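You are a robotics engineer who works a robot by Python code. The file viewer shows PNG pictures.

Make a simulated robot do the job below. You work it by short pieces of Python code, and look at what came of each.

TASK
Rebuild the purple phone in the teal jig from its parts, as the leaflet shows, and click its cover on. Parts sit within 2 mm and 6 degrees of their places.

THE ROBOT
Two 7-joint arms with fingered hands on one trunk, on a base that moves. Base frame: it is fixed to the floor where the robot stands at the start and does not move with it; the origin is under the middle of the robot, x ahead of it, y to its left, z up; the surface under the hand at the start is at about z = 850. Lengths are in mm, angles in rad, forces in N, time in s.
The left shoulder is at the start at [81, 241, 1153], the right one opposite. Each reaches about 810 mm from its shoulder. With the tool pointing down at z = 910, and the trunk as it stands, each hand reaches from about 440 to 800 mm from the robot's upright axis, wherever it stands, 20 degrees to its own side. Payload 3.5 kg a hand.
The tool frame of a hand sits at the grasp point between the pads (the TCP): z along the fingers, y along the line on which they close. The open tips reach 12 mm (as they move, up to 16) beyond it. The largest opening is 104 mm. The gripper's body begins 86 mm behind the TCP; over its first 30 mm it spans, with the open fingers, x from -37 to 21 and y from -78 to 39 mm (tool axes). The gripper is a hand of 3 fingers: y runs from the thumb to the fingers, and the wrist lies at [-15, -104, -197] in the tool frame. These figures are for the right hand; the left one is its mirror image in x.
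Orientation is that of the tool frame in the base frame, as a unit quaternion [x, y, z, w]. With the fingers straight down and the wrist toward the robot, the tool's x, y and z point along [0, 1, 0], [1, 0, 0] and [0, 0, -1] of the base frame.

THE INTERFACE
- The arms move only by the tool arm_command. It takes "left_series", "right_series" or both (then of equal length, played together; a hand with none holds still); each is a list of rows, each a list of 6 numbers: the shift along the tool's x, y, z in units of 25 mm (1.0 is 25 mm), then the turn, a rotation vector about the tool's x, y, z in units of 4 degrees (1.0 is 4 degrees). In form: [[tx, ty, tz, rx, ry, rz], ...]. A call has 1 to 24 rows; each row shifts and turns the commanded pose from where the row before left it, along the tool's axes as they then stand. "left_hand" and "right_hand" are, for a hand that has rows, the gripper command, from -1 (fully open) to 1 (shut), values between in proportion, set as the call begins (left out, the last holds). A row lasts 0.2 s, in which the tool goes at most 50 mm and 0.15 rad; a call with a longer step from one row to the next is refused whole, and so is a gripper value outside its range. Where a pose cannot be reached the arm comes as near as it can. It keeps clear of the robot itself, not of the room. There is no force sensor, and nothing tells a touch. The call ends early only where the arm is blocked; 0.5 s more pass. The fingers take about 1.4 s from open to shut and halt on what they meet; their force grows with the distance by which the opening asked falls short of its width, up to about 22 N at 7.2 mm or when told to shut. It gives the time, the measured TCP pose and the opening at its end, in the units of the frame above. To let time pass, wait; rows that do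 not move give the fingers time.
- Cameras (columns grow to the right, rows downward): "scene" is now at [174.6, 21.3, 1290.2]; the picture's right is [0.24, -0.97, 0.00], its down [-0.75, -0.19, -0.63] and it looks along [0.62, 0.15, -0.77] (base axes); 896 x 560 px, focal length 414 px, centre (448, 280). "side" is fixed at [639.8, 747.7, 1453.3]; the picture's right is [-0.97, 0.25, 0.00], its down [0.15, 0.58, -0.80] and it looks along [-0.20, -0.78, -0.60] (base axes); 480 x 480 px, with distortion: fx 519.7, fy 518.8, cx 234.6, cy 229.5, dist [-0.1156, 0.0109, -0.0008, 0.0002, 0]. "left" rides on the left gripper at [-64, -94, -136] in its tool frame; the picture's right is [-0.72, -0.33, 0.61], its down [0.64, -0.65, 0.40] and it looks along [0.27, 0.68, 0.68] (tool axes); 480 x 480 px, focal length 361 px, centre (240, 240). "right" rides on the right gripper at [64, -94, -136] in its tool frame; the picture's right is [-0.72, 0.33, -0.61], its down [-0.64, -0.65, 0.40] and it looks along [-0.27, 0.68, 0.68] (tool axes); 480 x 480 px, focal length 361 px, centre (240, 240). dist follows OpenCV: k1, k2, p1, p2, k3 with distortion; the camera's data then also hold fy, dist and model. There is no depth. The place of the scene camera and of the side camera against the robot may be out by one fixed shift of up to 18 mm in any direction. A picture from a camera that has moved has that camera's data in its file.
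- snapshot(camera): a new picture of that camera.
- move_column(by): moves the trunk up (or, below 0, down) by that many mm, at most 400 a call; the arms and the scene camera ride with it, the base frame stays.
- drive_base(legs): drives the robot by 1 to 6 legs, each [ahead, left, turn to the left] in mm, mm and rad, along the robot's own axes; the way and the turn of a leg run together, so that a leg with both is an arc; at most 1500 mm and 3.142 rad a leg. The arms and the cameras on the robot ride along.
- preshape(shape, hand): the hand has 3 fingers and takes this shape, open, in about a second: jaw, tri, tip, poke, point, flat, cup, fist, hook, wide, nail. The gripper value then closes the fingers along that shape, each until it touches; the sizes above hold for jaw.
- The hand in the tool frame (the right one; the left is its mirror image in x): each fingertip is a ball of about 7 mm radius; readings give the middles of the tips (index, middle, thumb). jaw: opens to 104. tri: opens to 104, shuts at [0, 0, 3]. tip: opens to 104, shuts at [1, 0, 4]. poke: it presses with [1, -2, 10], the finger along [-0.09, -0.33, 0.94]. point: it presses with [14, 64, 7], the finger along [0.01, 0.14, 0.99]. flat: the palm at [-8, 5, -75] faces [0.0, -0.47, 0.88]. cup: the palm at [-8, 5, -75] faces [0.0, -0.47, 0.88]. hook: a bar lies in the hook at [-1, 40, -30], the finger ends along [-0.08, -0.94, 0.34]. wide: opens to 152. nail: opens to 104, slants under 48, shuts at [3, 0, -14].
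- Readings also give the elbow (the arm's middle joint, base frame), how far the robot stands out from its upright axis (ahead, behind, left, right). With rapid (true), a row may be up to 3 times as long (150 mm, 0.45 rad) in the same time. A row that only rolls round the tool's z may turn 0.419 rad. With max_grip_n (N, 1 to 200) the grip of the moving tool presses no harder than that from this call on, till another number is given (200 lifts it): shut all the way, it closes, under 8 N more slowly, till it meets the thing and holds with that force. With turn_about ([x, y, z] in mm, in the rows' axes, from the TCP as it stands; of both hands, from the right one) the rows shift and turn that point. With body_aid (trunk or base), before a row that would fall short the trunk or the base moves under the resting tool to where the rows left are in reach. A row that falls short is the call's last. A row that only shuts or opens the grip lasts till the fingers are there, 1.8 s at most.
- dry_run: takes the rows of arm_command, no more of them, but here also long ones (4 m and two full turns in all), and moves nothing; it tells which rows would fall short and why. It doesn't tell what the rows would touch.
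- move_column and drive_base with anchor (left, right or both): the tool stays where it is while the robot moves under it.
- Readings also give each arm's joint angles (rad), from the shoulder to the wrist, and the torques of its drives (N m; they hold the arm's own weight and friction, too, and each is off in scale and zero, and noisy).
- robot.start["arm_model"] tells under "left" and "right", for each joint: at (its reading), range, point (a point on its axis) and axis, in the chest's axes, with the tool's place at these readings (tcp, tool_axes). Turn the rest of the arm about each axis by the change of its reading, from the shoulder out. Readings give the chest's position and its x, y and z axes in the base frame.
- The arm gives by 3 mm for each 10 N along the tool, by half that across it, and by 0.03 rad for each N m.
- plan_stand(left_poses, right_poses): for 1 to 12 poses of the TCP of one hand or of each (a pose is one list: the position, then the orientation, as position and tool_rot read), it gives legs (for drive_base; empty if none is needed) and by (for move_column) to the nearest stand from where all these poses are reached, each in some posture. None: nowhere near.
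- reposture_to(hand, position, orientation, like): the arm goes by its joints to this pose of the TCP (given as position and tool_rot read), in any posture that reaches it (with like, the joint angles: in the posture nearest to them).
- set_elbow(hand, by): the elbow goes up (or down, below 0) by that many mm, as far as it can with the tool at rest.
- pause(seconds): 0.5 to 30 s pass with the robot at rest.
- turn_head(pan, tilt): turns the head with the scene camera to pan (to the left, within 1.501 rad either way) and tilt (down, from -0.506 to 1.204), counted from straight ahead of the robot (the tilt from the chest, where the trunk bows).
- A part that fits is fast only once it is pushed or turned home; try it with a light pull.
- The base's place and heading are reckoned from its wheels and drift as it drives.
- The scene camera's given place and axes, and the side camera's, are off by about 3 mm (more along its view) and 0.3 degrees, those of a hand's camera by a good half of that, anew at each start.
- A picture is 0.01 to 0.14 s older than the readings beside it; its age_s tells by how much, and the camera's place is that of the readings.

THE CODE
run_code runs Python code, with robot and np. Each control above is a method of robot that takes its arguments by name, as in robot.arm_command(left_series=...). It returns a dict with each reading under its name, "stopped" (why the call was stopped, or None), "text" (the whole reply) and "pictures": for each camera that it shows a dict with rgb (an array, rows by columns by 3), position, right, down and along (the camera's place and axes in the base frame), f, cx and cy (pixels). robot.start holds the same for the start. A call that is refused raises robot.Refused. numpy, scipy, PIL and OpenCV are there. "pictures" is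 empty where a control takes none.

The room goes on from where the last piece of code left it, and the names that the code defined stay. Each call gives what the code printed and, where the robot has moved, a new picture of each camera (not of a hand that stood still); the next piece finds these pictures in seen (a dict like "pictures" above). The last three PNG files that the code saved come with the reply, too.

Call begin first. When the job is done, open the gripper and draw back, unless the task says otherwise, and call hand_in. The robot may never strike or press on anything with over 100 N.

Request:
begin()

```text
The code runs in /workdir/runs/start0.
clock: 0.0
left_position: [444.4, 343.8, 1106.5]
left_tool_rot: [0.707, 0.707, 0.0, 0.0]
left_grip_width: 104.0
left_shape: jaw
left_fingertips: [[-6.2, 57.9, 3.4], [10.7, 59.3, 4.2], [-0.5, -58.3, 2.5]]
left_joint angles: [1.141, 1.018, -0.176, 2.169, 1.216, -2.007, 0.66]
left_joint torques: [8.44, 3.14, 4.01, 1.18, -0.25, 0.49, 0.19]
left_elbow: [233.0, 497.5, 1084.5]
right_position: [541.7, -92.7, 1084.8]
right_tool_rot: [0.707, 0.707, 0.0, 0.001]
right_grip_width: 103.8
right_shape: jaw
right_fingertips: [[5.8, 58.1, 2.8], [-10.8, 58.6, 3.5], [0.4, -58.3, 2.3]]
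right_joint angles: [1.513, 0.321, -0.834, 1.822, 0.782, -2.011, 0.993]
right_joint torques: [13.71, 0.36, 4.75, -0.39, -0.35, 0.31, 0.2]
right_elbow: [369.8, -315.6, 1104.8]
trunk travel left (down, up): [-250.0, 504.0]
robot x, y, heading: [-1.2, 1.0, -0.005]
stands out: [618.0, 240.0, 572.0, 384.0]
chest position: [61.8, -0.1, 1155.8]
chest axes: [[0.9853, 0.0, -0.1709], [0.0, 1.0, 0.0], [0.1709, 0.0, 0.9853]]
head pan, tilt: [0.244, 0.883]
at 0 s; pictures: scene, right, left, side
```

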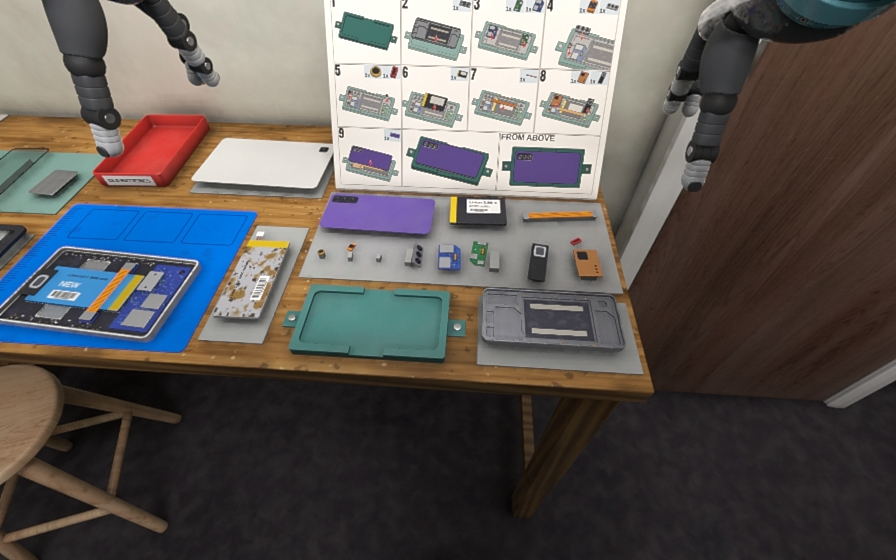

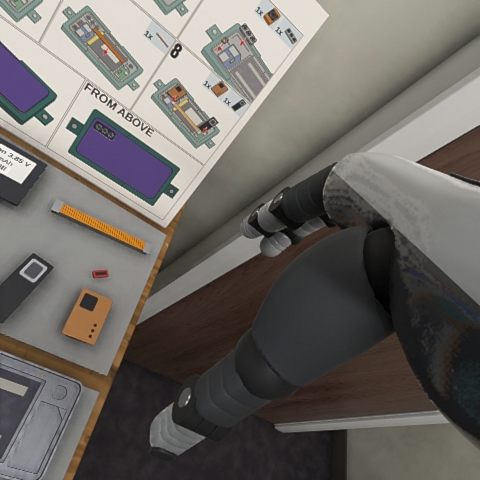

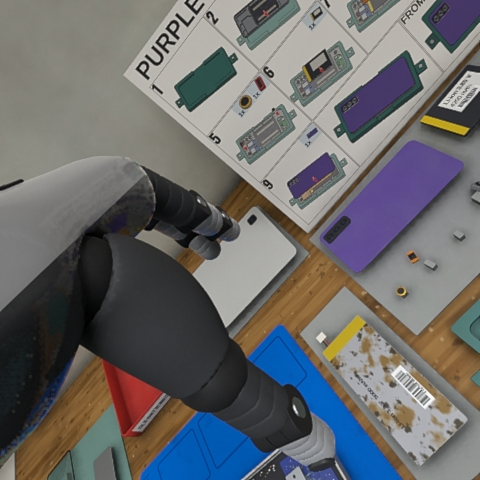

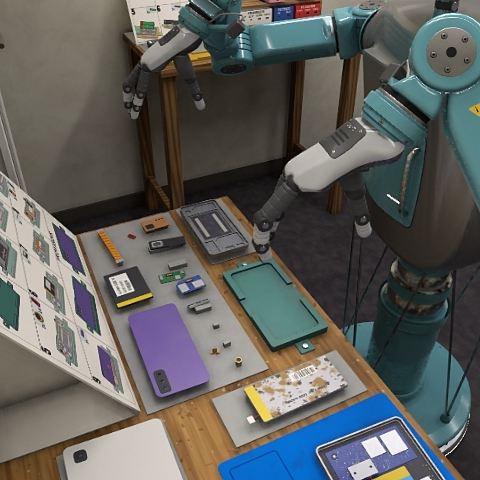

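```python
import time
from PIL import Image
import cv2, json
print(robot.start.keys())
P=robot.start['pictures']
for k,v in P.items():
    print(k,{a:(b if a!='rgb' else b.shape) for a,b in v.items()})
def crop(pic,x0,y0,x1,y1,s,name):
    im=Image.fromarray(np.asarray(pic['rgb'] if isinstance(pic,dict) else pic).astype(np.uint8)).crop((x0,y0,x1,y1))
    im=im.resize((int((x1-x0)*s),int((y1-y0)*s)),Image.BICUBIC); im.save(name); return im
crop(P['scene'],320,0,640,200,4,'a.png')
crop(P['scene'],270,180,660,380,3.5,'b.png')
print(robot.start['arm_model'])
print(robot.start['text'])
```

```text
dict_keys(['stopped', 'text', 'clock', 'left_position', 'left_tool_rot', 'left_grip_width', 'left_shape', 'left_fingertips', 'left_joint angles', 'left_joint torques', 'left_elbow', 'right_position', 'right_tool_rot', 'right_grip_width', 'right_shape', 'right_fingertips', 'right_joint angles', 'right_joint torques', 'right_elbow', 'trunk travel left (down, up)', 'robot x, y, heading', 'stands out', 'chest position', 'chest axes', 'head pan, tilt', 'pictures', 'arm_model'])
scene {'position': array([ 174.6,   21.3, 1290.2]), 'right': array([ 0.2425, -0.9702,  0.    ]), 'down': array([-0.7496, -0.1873, -0.6348]), 'along': array([ 0.6159,  0.1539, -0.7727]), 'f': 414.0, 'cx': 448.0, 'cy': 280.0, 'age_s': 0.015, 'rgb': (560, 896, 3)}
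right {'position': array([ 448.9,  -30.2, 1219.3]), 'right': array([ 0.3261, -0.718 ,  0.6149]), 'down': array([-0.6524, -0.6417, -0.4032]), 'along': array([ 0.6841, -0.2697, -0.6778]), 'f': 361.0, 'cx': 240.0, 'cy': 240.0, 'age_s': 0.029, 'rgb': (480, 480, 3)}
left {'position': array([ 351.5,  281.4, 1241.5]), 'right': array([-0.3264, -0.7188, -0.6137]), 'down': array([-0.652 ,  0.6414, -0.4044]), 'along': array([ 0.6844,  0.2681, -0.6781]), 'f': 361.0, 'cx': 240.0, 'cy': 240.0, 'age_s': 0.05, 'rgb': (480, 480, 3)}
side {'position': array([ 639.8,  747.7, 1453.3]), 'right': array([-0.9673,  0.2538,  0.    ]), 'down': array([ 0.1518,  0.5784, -0.8015]), 'along': array([-0.2034, -0.7752, -0.598 ]), 'f': 519.7, 'cx': 234.6, 'cy': 229.5, 'fy': 518.8, 'dist': array([-0.1156,  0.0109, -0.0008,  0.0002,  0.    ]), 'model': 'radial', 'age_s': 0.041, 'rgb': (480, 480, 3)}
{'left': {'at': [1.14197, 1.01823, -0.17698, 2.16892, 1.21667, -2.00661, 0.65973], 'range': [[-1.15192, 2.96706], [-0.40143, 2.56563], [-2.56563, 2.56563], [0.03491, 2.51327], [-2.86234, 2.86234], [-2.00713, 2.00713], [-3.00197, 3.00197]], 'point': [[20.0, 173.5, 0.0], [20.0, 240.5, 0.0], [63.2, 317.5, -19.7], [179.6, 494.6, -41.9], [216.0, 463.8, 38.7], [250.5, 358.6, 192.3], [290.6, 358.6, 154.6]], 'axis': [[0.0, -1.0, 0.0], [0.4157, 0.0, 0.9095], [-0.4773, -0.8512, 0.2182], [0.6888, -0.5166, -0.5085], [-0.1821, 0.5557, -0.8112], [-0.4193, -0.7901, -0.4471], [-0.7294, 0.0, 0.6841]], 'slides': [False, False, False, False, False, False, False], 'tcp': [387.1, 343.5, 15.8], 'tool_axes': [[0.0, 1.0, 0.0], [0.9853, -0.0001, 0.1709], [0.1709, 0.0, -0.9853]]}, 'right': {'at': [1.51355, 0.32149, -0.83339, 1.82265, 0.78191, -2.0101, 0.99362], 'range': [[-1.15192, 2.96706], [-0.40143, 2.56563], [-2.56563, 2.56563], [0.03491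, 2.51327], [-2.86234, 2.86234], [-2.00713, 2.00713], [-3.00197, 3.00197]], 'point': [[20.0, -173.5, 0.0], [20.0, -240.5, 0.0], [105.7, -269.1, -4.9], [313.5, -315.6, 2.5], [344.2, -251.8, 63.7], [349.4, -108.1, 186.9], [389.5, -108.1, 149.2]], 'axis': [[0.0, -1.0, 0.0], [-0.0572, 0.0, -0.9984], [0.9472, -0.3159, -0.0542], [-0.1697, -0.6379, 0.7512], [0.0273, 0.7589, 0.6506], [0.5737, -0.5449, 0.6115], [0.7293, 0.0, -0.6842]], 'slides': [False, False, False, False, False, False, False], 'tcp': [486.0, -93.0, 10.3], 'tool_axes': [[-0.0005, 1.0, -0.0006], [0.9853, 0.0006, 0.1707], [0.1707, -0.0005, -0.9853]]}}
clock: 0.0
left_position: [444.4, 343.8, 1106.5]
left_tool_rot: [0.707, 0.707, 0.0, 0.0]
left_grip_width: 104.0
left_shape: jaw
left_fingertips: [[-6.2, 57.9, 3.4], [10.7, 59.3, 4.2], [-0.5, -58.3, 2.5]]
left_joint angles: [1.141, 1.018, -0.176, 2.169, 1.216, -2.007, 0.66]
left_joint torques: [8.44, 3.14, 4.01, 1.18, -0.25, 0.49, 0.19]
left_elbow: [233.0, 497.5, 1084.5]
right_position: [541.7, -92.7, 1084.8]
right_tool_rot: [0.707, 0.707, 0.0, 0.001]
right_grip_width: 103.8
right_shape: jaw
right_fingertips: [[5.8, 58.1, 2.8], [-10.8, 58.6, 3.5], [0.4, -58.3, 2.3]]
right_joint angles: [1.513, 0.321, -0.834, 1.822, 0.782, -2.011, 0.993]
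right_joint torques: [13.71, 0.36, 4.75, -0.39, -0.35, 0.31, 0.2]
right_elbow: [369.8, -315.6, 1104.8]
trunk travel left (down, up): [-250.0, 504.0]
robot x, y, heading: [-1.2, 1.0, -0.005]
stands out: [618.0, 240.0, 572.0, 384.0]
chest position: [61.8, -0.1, 1155.8]
chest axes: [[0.9853, 0.0, -0.1709], [0.0, 1.0, 0.0], [0.1709, 0.0, 0.9853]]
head pan, tilt: [0.244, 0.883]
at 0 s; pictures: a.png, b.png
```

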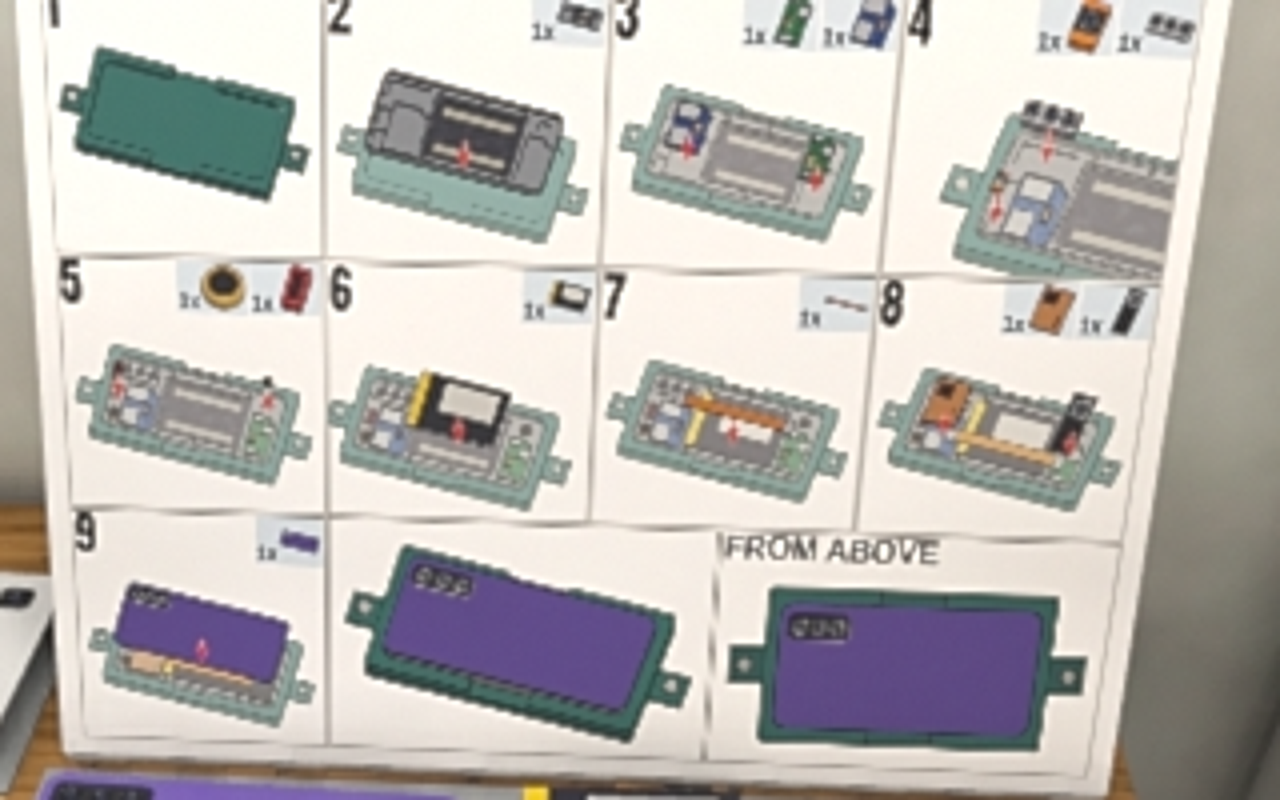

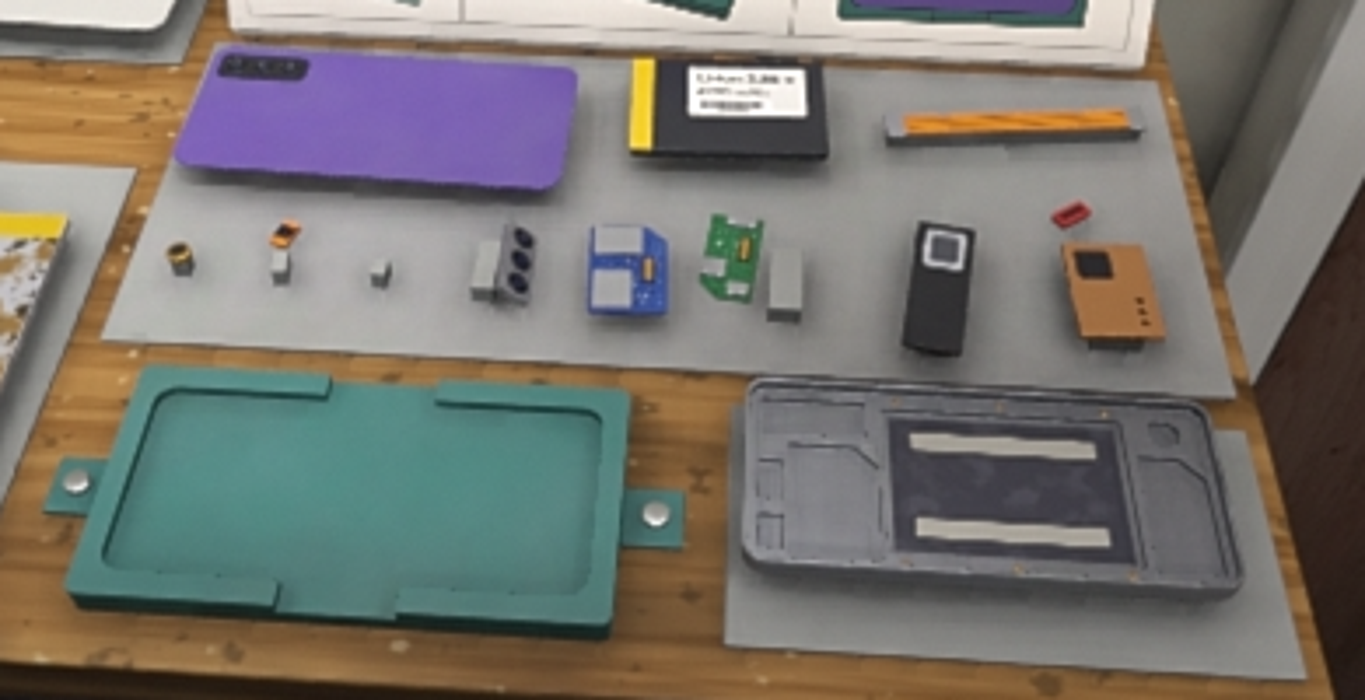

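```python
from scipy.spatial.transform import Rotation as Rot
np.set_printoptions(precision=2,suppress=True,linewidth=150)
def ray(pic,u,v):
    x=(u-pic['cx'])/pic['f']; y=(v-pic['cy'])/pic.get('fy',pic['f'])
    if 'dist' in pic:
        K=np.array([[pic['f'],0,pic['cx']],[0,pic['fy'],pic['cy']],[0,0,1.]])
        x,y=cv2.undistortPoints(np.array([[[u,v]]],float),K,np.array(pic['dist']))[0,0]
    d=x*np.array(pic['right'])+y*np.array(pic['down'])+np.array(pic['along'])
    return np.array(pic['position']),d/np.linalg.norm(d)
def onz(pic,u,v,z):
    o,d=ray(pic,u,v); return o+d*(z-o[2])/d[2]
def proj(pic,p):
    p=np.atleast_2d(np.array(p,float))-np.array(pic['position'])
    x=p@pic['right'];y=p@pic['down'];z=p@pic['along']
    x=x/z;y=y/z
    if 'dist' in pic:
        k1,k2,p1,p2,k3=pic['dist'];r2=x*x+y*y;g=1+k1*r2+k2*r2*r2
        x,y=x*g+2*p1*x*y+p2*(r2+2*x*x),y*g+p1*(r2+2*y*y)+2*p2*x*y
    return np.squeeze(np.stack([x*pic['f']+pic['cx'],y*pic.get('fy',pic['f'])+pic['cy']],-1))
def tri(obs):
    A=np.zeros((3,3));b=np.zeros(3);rs=[]
    for pic,u,v in obs:
        o,d=ray(pic,u,v);M=np.eye(3)-np.outer(d,d);A+=M;b+=M@o;rs.append((o,M))
    p=np.linalg.solve(A,b)
    return p,np.array([np.linalg.norm(M@(p-o)) for o,M in rs])
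S=P['scene']
for n,uv in dict(jigTL=(312,286),jigTR=(450,292),jigBR=(444,360),jigBL=(289,352),frameTL=(484,289),frameBR=(625,350),coin=(321,254),fcam=(351,247),cam3=(418,255),blue=(449,257),green=(479,253),spk=(539,262),orange=(587,262),red=(576,241),flex=(559,216),batt=(478,211),cover=(378,214),leafL=(336,190),leafR=(597,198),tabFR=(652,392),tabFL=(0,352)).items():
    print(n,onz(S,*uv,850))
print(tri([(S,576,241),(P['right'],100,273),(P['side'],151,245)]))
print(tri([(S,576,241),(P['right'],100,273)]))
print(tri([(S,597,198),(P['right'],165,228)]))
print(tri([(S,336,190),(P['left'],308,234)]))
print(tri([(S,321,252),(P['left'],402,291)]))
```

```text
jigTL [470.38 285.85 850.  ]
jigTR [505.87 101.31 850.  ]
jigBR [405.04  83.78 850.  ]
jigBL [370.2  267.51 850.  ]
frameTL [522.    57.94 850.  ]
frameBR [ 471.14 -125.04  850.  ]
coin [528.15 299.59 850.  ]
fcam [551.85 262.8  850.  ]
cam3 [560.39 162.47 850.  ]
blue [567.46 117.98 850.  ]
green [585.69  77.56 850.  ]
spk [589.22  -8.96 850.  ]
orange [605.83 -75.41 850.  ]
red [644.8 -58.  850. ]
flex [694.56 -29.12 850.  ]
batt [675.2   97.08 850.  ]
cover [629.81 249.3  850.  ]
leafL [669.28 338.32 850.  ]
leafR [754.07 -86.33 850.  ]
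tabFR [ 422.85 -153.41  850.  ]
tabFL [285.82 605.11 850.  ]
(array([617.9 , -44.95, 861.71]), array([13.73, 16.21, 28.33]))
(array([636.01, -52.7 , 859.3 ]), array([3.77, 3.77]))
(array([729.5 , -77.78, 869.58]), array([3.93, 3.93]))
(array([673.29, 342.41, 844.4 ]), array([1.72, 1.72]))
(array([520.49, 294.21, 861.86]), array([1.6, 1.6]))
at 0 s; pictures: none, as the robot has not moved
```

```python
import pickle, os
ST={'last':robot.start}
CMD={}
def meas(h,r=None):
    r=r or ST['last']
    return np.array(r[h+'_position'],float),Rot.from_quat(r[h+'_tool_rot'])
for h in('left','right'): CMD[h]=meas(h)
LOG=[]
def upd(r):
    ST['last']=r
    if r.get('stopped'): print('STOPPED:',r['stopped'])
    return r
def resync(h): CMD[h]=meas(h)
def mkrows(p0,R0,p1,R1,step=40,astep=0.12,n=None):
    dr=(R0.inv()*R1).as_rotvec()
    n=n or max(1,int(np.ceil(max(np.linalg.norm(p1-p0)/step,np.linalg.norm(dr)/astep)-1e-9)))
    rows=[];R=R0
    for i in range(n):
        t=R.inv().apply((p1-p0)/n)
        rows.append([float(x) for x in list(t/25)+list(np.degrees(dr/n)/4)])
        R=R*Rot.from_rotvec(dr/n)
    return rows
def state(h):
    p,R=meas(h);r=ST['last']
    print(h,'pos',p,'cmd',CMD[h][0],'rot err deg',np.degrees((R*CMD[h][1].inv()).as_rotvec()),'w',r[h+'_grip_width'],'t',r['clock'])
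def go(h,p=None,R=None,grip=None,step=40,astep=0.12,n=None,pad=0,quiet=False,**kw):
    p0,R0=CMD[h]
    p=p0 if p is None else np.array(p,float); R=R0 if R is None else R
    rows=mkrows(p0,R0,p,R,step,astep,n)+[[0.]*6]*pad
    while rows:
        a={h+'_series':rows[:24]};rows=rows[24:]
        if grip is not None:a[h+'_hand']=float(grip)
        r=upd(robot.arm_command(**a,**kw))
        if r.get('stopped'):
            resync(h);print(r['text'][:600]);state(h);return r
    CMD[h]=(p,R)
    if not quiet: state(h)
    return r
def dry(h,p,R,frm=None):
    p0,R0=frm or CMD[h]
    rows=mkrows(p0,R0,np.array(p,float),R,n=6)
    r=robot.dry_run(**{h+'_series':rows}); return r['text']
def snap(c):
    r=robot.snapshot(camera=c); pic=r['pictures'][c]; LOG.append((c,pic,{k:v for k,v in r.items() if k!='pictures'})); return pic
def save(pic,name,s=1):
    im=Image.fromarray(np.asarray(pic['rgb'] if isinstance(pic,dict) else pic).astype(np.uint8))
    if s!=1: im=im.resize((int(im.width*s),int(im.height*s)),Image.BICUBIC)
    im.save(name)
R0=Rot.from_matrix(np.array([[0,1,0],[1,0,0],[0,0,-1.]]).T)
def Rz(d): return Rot.from_euler('z',d,degrees=True)
r=upd(robot.turn_head(pan=0.2,tilt=0.5))
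print(r['text'])
L0=snap('scene')
crop(L0,280,80,660,380,3.5,'a.png')
```

```text
clock: 1.3
left_position: [444.4, 343.8, 1106.5]
left_tool_rot: [0.707, 0.707, 0.0, 0.0]
left_grip_width: 104.0
left_shape: jaw
left_fingertips: [[-6.2, 57.9, 3.4], [10.7, 59.3, 4.2], [-0.5, -58.3, 2.5]]
left_joint angles: [1.141, 1.018, -0.176, 2.169, 1.216, -2.007, 0.66]
left_joint torques: [8.51, 3.19, 4.03, 1.17, -0.26, 0.49, 0.19]
left_elbow: [233.0, 497.5, 1084.5]
right_position: [541.7, -92.7, 1084.8]
right_tool_rot: [0.707, 0.707, 0.0, 0.001]
right_grip_width: 103.8
right_shape: jaw
right_fingertips: [[5.8, 58.1, 2.8], [-10.8, 58.6, 3.5], [0.4, -58.3, 2.3]]
right_joint angles: [1.513, 0.321, -0.834, 1.822, 0.782, -2.011, 0.993]
right_joint torques: [13.69, 0.19, 4.83, 0.07, -0.36, 0.31, 0.24]
right_elbow: [369.8, -315.6, 1104.8]
trunk travel left (down, up): [-250.0, 504.0]
robot x, y, heading: [-1.2, 1.0, -0.005]
stands out: [618.0, 240.0, 572.0, 384.0]
chest position: [61.8, -0.1, 1155.8]
chest axes: [[0.9853, 0.0, -0.1709], [0.0, 1.0, 0.0], [0.1709, 0.0, 0.9853]]
head pan, tilt: [0.201, 0.497]
at 1 s; pictures: scene, side, a.png
```

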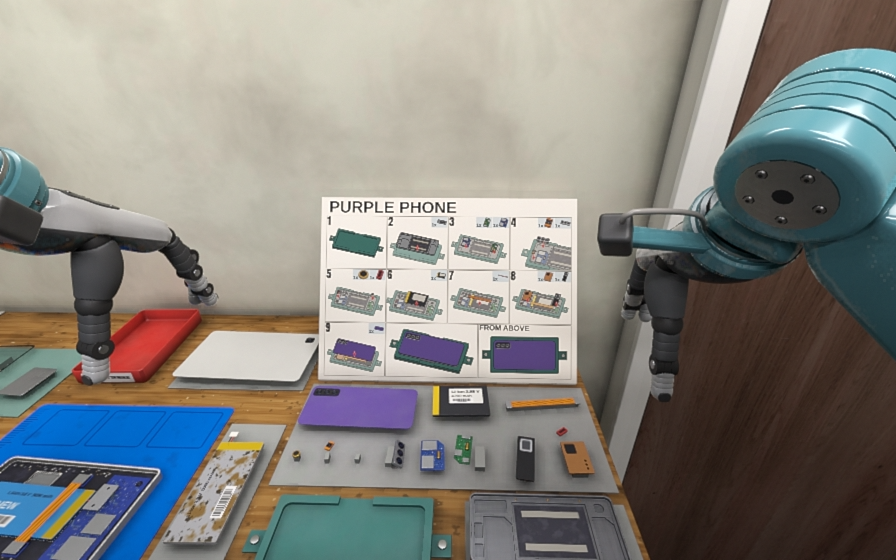

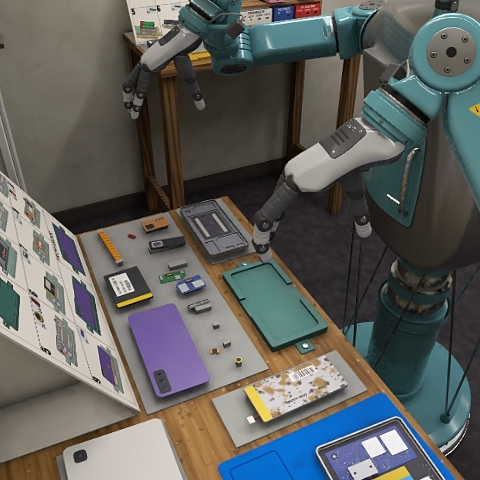

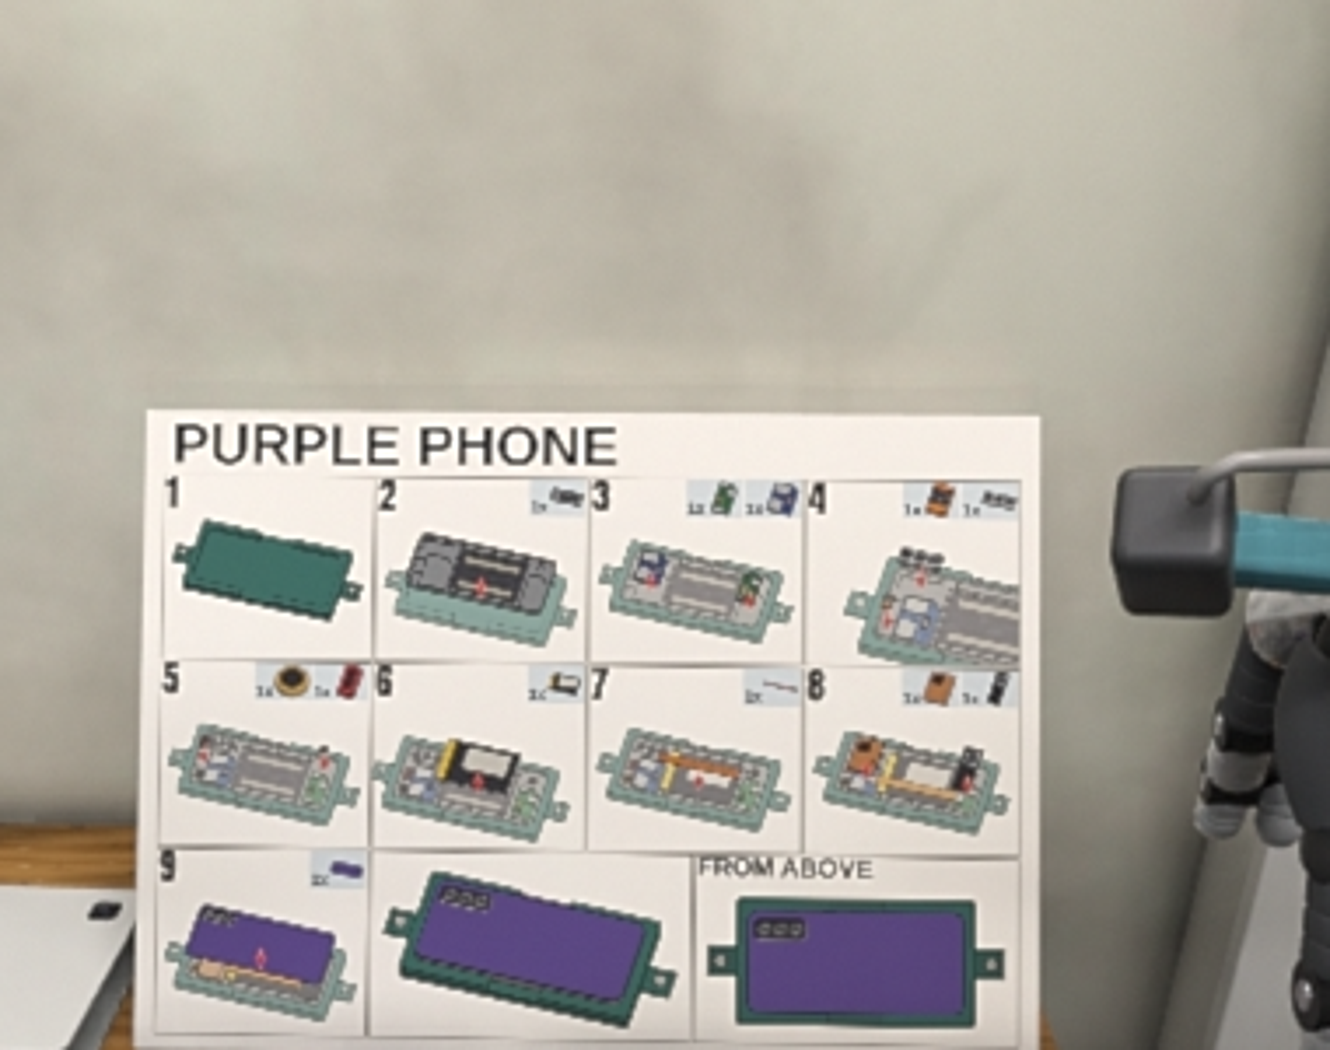

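```python
CAM={}
for h in('left','right'):
    p,R=meas(h,robot.start);pic=P[h]
    CAM[h]=(R.inv().apply(pic['position']-p),R.inv().as_matrix()@np.array([pic['right'],pic['down'],pic['along']]).T)
    print(h,CAM[h])
obj=np.array([[0,0,0],[420,0,0],[420,297,0],[0,297,0]],float)
img=np.array([[322,197],[577,199],[577,384],[318,381]],float)
K=np.array([[414,0,448],[0,414,280],[0,0,1.]])
ok,rv,tv=cv2.solvePnP(obj,img,K,None)
Rc=np.array([L0['right'],L0['down'],L0['along']]).T
W=(Rc@(cv2.Rodrigues(rv)[0]@obj.T+tv)).T+L0['position'];print(W,proj(L0,W))
print(tri([(L0,322,197),(P['left'],124,74)]))
print(tri([(L0,318,381),(P['left'],308,234)]))
print(tri([(L0,577,199),(P['right'],329,14)]))
print(tri([(L0,577,384),(P['right'],165,228)]))
```

```text
left (array([ -62.4,  -92.9, -135. ]), array([[-0.72,  0.64,  0.27],
       [-0.33, -0.65,  0.68],
       [ 0.61,  0.4 ,  0.68]]))
right (array([  62.31,  -92.61, -134.72]), array([[-0.72, -0.64, -0.27],
       [ 0.33, -0.65,  0.68],
       [-0.61,  0.4 ,  0.68]]))
[[ 801.48  356.88 1121.86]
 [ 879.61  -55.77 1120.12]
 [ 731.42  -82.74  864.16]
 [ 653.29  329.91  865.9 ]] [[321.29 197.92]
 [577.61 199.97]
 [577.68 383.19]
 [317.52 380.03]]
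(array([ 830.79,  371.36, 1112.63]), array([0.91, 0.91]))
(array([673.1 , 343.07, 843.07]), array([0.61, 0.61]))
(array([ 838.82,  -47.65, 1131.08]), array([3.71, 3.71]))
(array([740.07, -79.52, 856.1 ]), array([4.05, 4.05]))
at 1 s; pictures: none, as the robot has not moved
```

```python
TH=10.4
LB=np.array([665,338,852.]);Lu=Rz(TH).apply([0,-1,0]);Lv=Rz(TH).apply([0.5,0,0.866]);Ln=np.cross(Lu,Lv)
print(Ln)
def Ry(d): return Rot.from_euler('y',d,degrees=True)
def Rx(d): return Rot.from_euler('x',d,degrees=True)
def viewpose(h,target,R,dist,uv=(240,240)):
    c,M=CAM[h]
    d=M@np.array([(uv[0]-240)/361,(uv[1]-240)/361,1]);d/=np.linalg.norm(d)
    cam=np.array(target)-R.apply(d)*dist
    return cam-R.apply(c)
def box(lo,hi,h):
    pts=np.array([[x,y,z] for x in(lo[0],hi[0]) for y in(lo[1],hi[1]) for z in(lo[2],hi[2])],float)
    if h=='left':pts[:,0]*=-1
    return pts
FIST=([-28,-52,-129],[28,41,-12])
r=upd(robot.preshape(shape='fist',hand='left'))
print(r['left_fingertips'])
def leafpose(h,u,v,dist,yaw,pitch,uv):
    R=Rz(yaw)*Ry(-pitch)*R0
    p=viewpose(h,LB+Lu*u+Lv*v,R,dist,uv)
    B=R.apply(box(*FIST,h))+p
    print('p',p,'clear leaf',((B-LB)@Ln).min(),'zmin',B[:,2].min())
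    return p,R
for u,v in[(160,220),(260,220),(360,220),(60,140),(160,140),(260,140),(360,140),(60,60)]:
    p,R=leafpose('left',u,v,225,0,5,(300,170))
    print(dry('left',p,R)[:300])
```

```text
[-0.85 -0.16  0.5 ]
[[-5.1, -6.0, -53.2], [9.6, -8.0, -51.1], [-22.6, 21.0, -19.6]]
p [ 728.76  257.6  1054.13] clear leaf 28.815511624881395 zmin 1061.5559491436939
every row is in reach
left fingertips at the last pose, as now bent (base frame): [[719.0, 252.0, 1106.0], [718.0, 267.0, 1103.0], [749.0, 235.0, 1075.0]]
p [ 746.81  159.24 1054.13] clear leaf 28.815511624881324 zmin 1061.5559491436939
every row is in reach
left fingertips at the last pose, as now bent (base frame): [[737.0, 154.0, 1106.0], [736.0, 169.0, 1103.0], [767.0, 137.0, 1075.0]]
p [ 764.86   60.88 1054.13] clear leaf 28.815511624881353 zmin 1061.5559491436939
left hand would fall short: row 6 (row 6: the arm is stretched; short by 13.0 mm and 0.0 rad; the last pose is in reach with the trunk moved by -100.0 mm; with body_aid the robot looks for a place from which the rows are in reach)
left fingertips at the last pose, as now bent (base frame): [[755.0, 
p [671.36 348.73 984.85] clear leaf 28.815511624881367 zmin 992.2759491436938
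every row is in reach
left fingertips at the last pose, as now bent (base frame): [[662.0, 343.0, 1037.0], [660.0, 358.0, 1034.0], [692.0, 326.0, 1005.0]]
p [689.42 250.38 984.85] clear leaf 28.815511624881395 zmin 992.2759491436938
every row is in reach
left fingertips at the last pose, as now bent (base frame): [[680.0, 245.0, 1037.0], [678.0, 260.0, 1034.0], [710.0, 228.0, 1005.0]]
p [707.47 152.02 984.85] clear leaf 28.815511624881324 zmin 992.2759491436938
every row is in reach
left fingertips at the last pose, as now bent (base frame): [[698.0, 146.0, 1037.0], [696.0, 161.0, 1034.0], [728.0, 129.0, 1005.0]]
p [725.52  53.66 984.85] clear leaf 28.815511624881353 zmin 992.2759491436938
every row is in reach
left fingertips at the last pose, as now bent (base frame): [[716.0, 48.0, 1037.0], [714.0, 63.0, 1034.0], [746.0, 31.0, 1005.0]]
p [632.02 341.51 915.57] clear leaf 28.81551162488145 zmin 922.9959491436938
every row is in reach
left fingertips at the last pose, as now bent (base frame): [[623.0, 336.0, 968.0], [621.0, 351.0, 965.0], [652.0, 319.0, 936.0]]
at 3 s; pictures: scene, left, side
```

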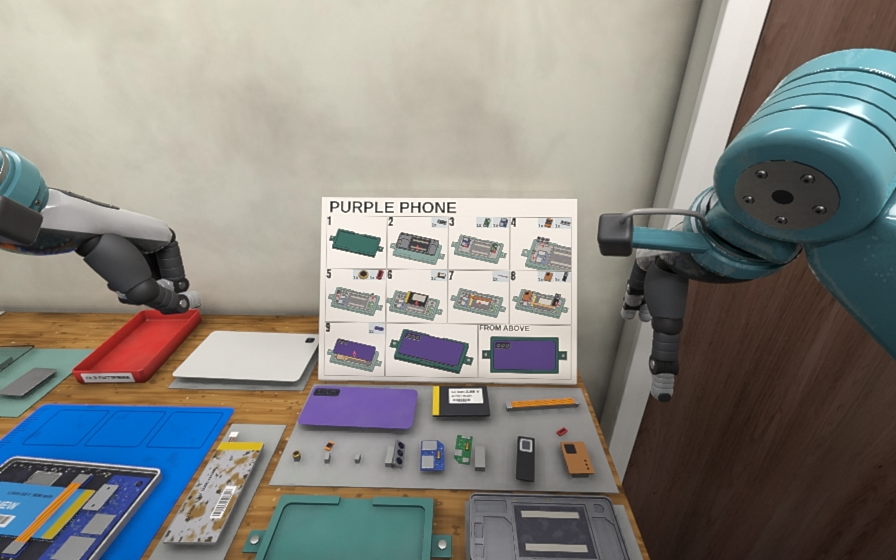

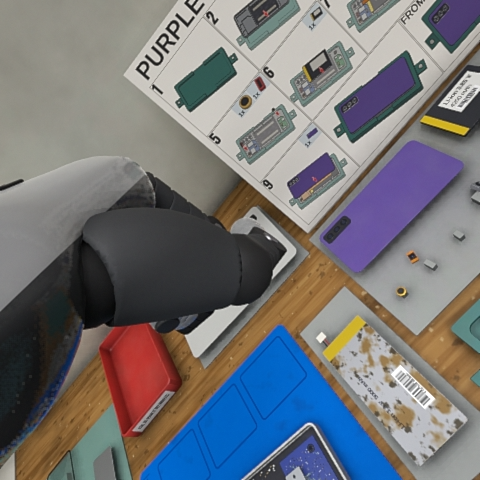

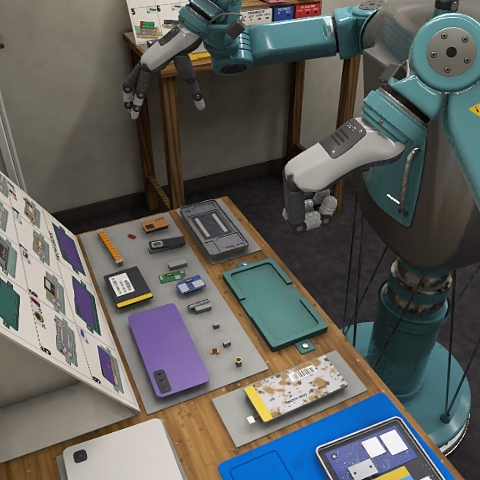

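```python
def rect(pic,O,U,V,u0,u1,v0,v1,s,interp=cv2.INTER_CUBIC):
    us=np.arange(u0,u1,1/s);vs=np.arange(v1,v0,-1/s)
    uu,vv=np.meshgrid(us,vs)
    pts=np.array(O)+uu[...,None]*np.array(U)+vv[...,None]*np.array(V)
    q=proj(pic,pts.reshape(-1,3)).reshape(*uu.shape,2).astype(np.float32)
    return cv2.remap(np.asarray(pic['rgb']).astype(np.uint8),q[...,0],q[...,1],interp)
p,R=leafpose('left',160,200,280,0,5,(300,170))
r=go('left',p,R)
A1=snap('left')
save(rect(A1,LB,Lu,Lv,-20,440,-20,320,3),'a.png')
```

```text
p [ 675.5   254.5  1070.55] clear leaf 82.8690539970421 zmin 1077.9700713311738
left pos [ 674.6  253.3 1067.2] cmd [ 675.5   254.5  1070.55] rot err deg [0.08 0.54 0.08] w 0.0 t 4.8
at 5 s; pictures: scene, left, side, a.png
```

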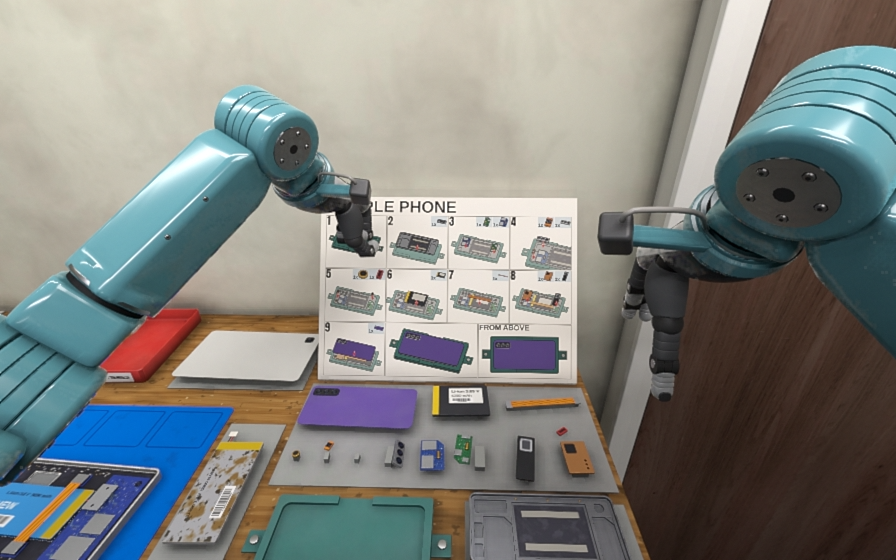

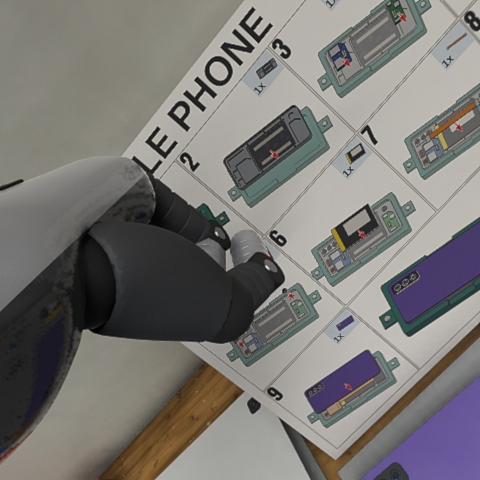

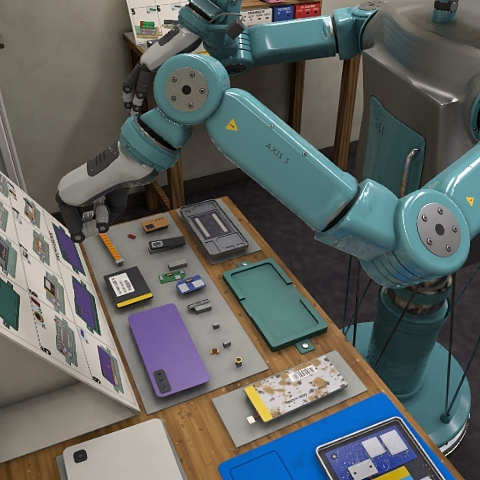

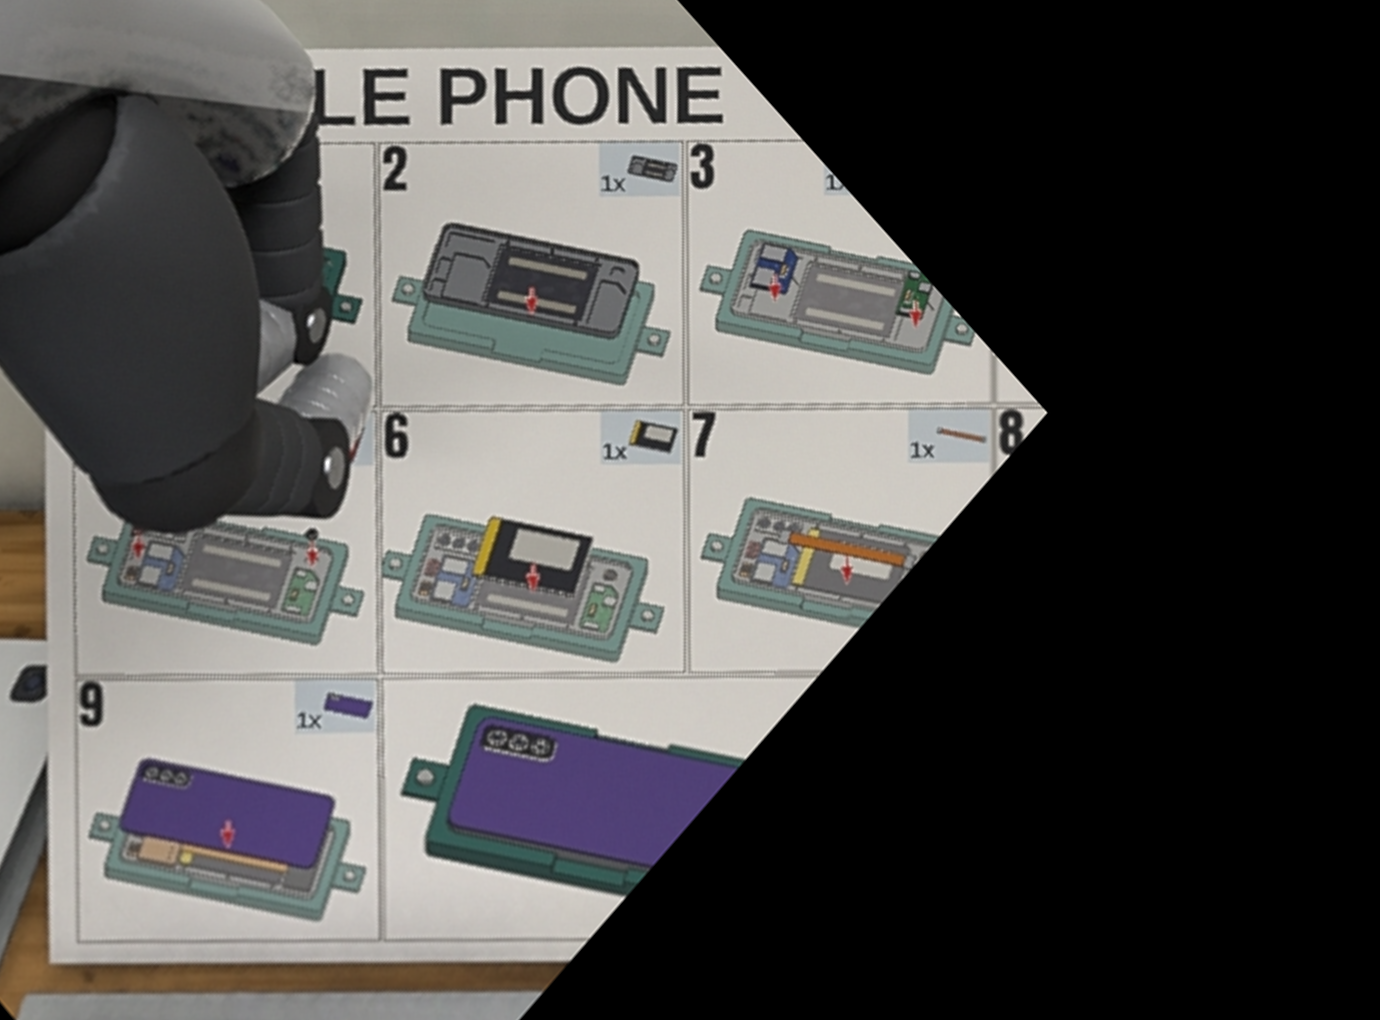

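```python
LP={}
def panel(k,u,v,yaw=0):
    p,R=leafpose('left',u,v,218,yaw,5,(310,170))
    t=dry('left',p,R)
    if not t.startswith('every'): print(k,t[:200]);return
    go('left',p,R,step=25,pad=1)
    LP[k]=snap('left')
    return rect(LP[k],LB,Lu,Lv,u-55,u+55,v-45,v+45,6)
ims={}
for k,(u,v) in {2:(160,228),3:(262,228),4:(362,228),8:(362,138),7:(262,138),6:(160,138),5:(58,138),9:(58,50)}.items():
    ims[k]=panel(k,u,v,yaw=-10 if u>300 else 0)
Z=np.zeros((540,660,3),np.uint8)
g=lambda k: ims[k] if ims[k] is not None else Z
save(np.vstack([np.hstack([g(2),g(3)]),np.hstack([g(4),g(5)])]),'a.png')
save(np.vstack([np.hstack([g(6),g(7)]),np.hstack([g(8),g(9)])]),'b.png')
```

```text
p [ 740.6   262.69 1059.87] clear leaf 20.800765743939436 zmin 1067.2946703417492
left pos [ 742.4  260.  1058.9] cmd [ 740.6   262.69 1059.87] rot err deg [ 0.    0.14 -0.08] w 0.0 t 6.0
p [ 759.02  162.37 1059.87] clear leaf 20.80076574393935 zmin 1067.2946703417492
left pos [ 760.3  161.8 1058. ] cmd [ 759.02  162.37 1059.87] rot err deg [-0.    0.14  0.08] w 0.0 t 7.5
p [ 788.74   74.44 1059.87] clear leaf 6.750953335796993 zmin 1067.2946703417492
4 left hand would fall short: row 3, 4, 5, 6 (row 3: the arm is stretched; short by 14.0 mm and 0.017 rad; no clear posture reaches the last pose from here; it does with the base 100.0 mm ahead and 0.0 
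p [744.48  66.31 981.93] clear leaf 6.750953335796993 zmin 989.354670341749
left pos [745.1  65.4 982. ] cmd [744.48  66.31 981.93] rot err deg [0.18 0.02 0.26] w 0.0 t 9.1
p [714.75 154.25 981.93] clear leaf 20.80076574393936 zmin 989.354670341749
left pos [715.7 152.7 979.7] cmd [714.75 154.25 981.93] rot err deg [-0.16 -0.02 -0.09] w 0.0 t 10.5
p [696.34 254.57 981.93] clear leaf 20.800765743939444 zmin 989.354670341749
left pos [696.3 254.6 982.2] cmd [696.34 254.57 981.93] rot err deg [-0.15 -0.02 -0.25] w 0.0 t 12.1
p [677.93 354.89 981.93] clear leaf 20.80076574393952 zmin 989.354670341749
left pos [677.8 355.9 982.4] cmd [677.93 354.89 981.93] rot err deg [-0.15 -0.02 -0.25] w 0.0 t 13.6
p [634.65 346.95 905.72] clear leaf 20.80076574393937 zmin 913.146670341749
left pos [635.1 347.1 905.1] cmd [634.65 346.95 905.72] rot err deg [ 0.01 -0.19 -0.24] w 0.0 t 14.7
at 15 s; pictures: scene, left, side, a.png, b.png
```

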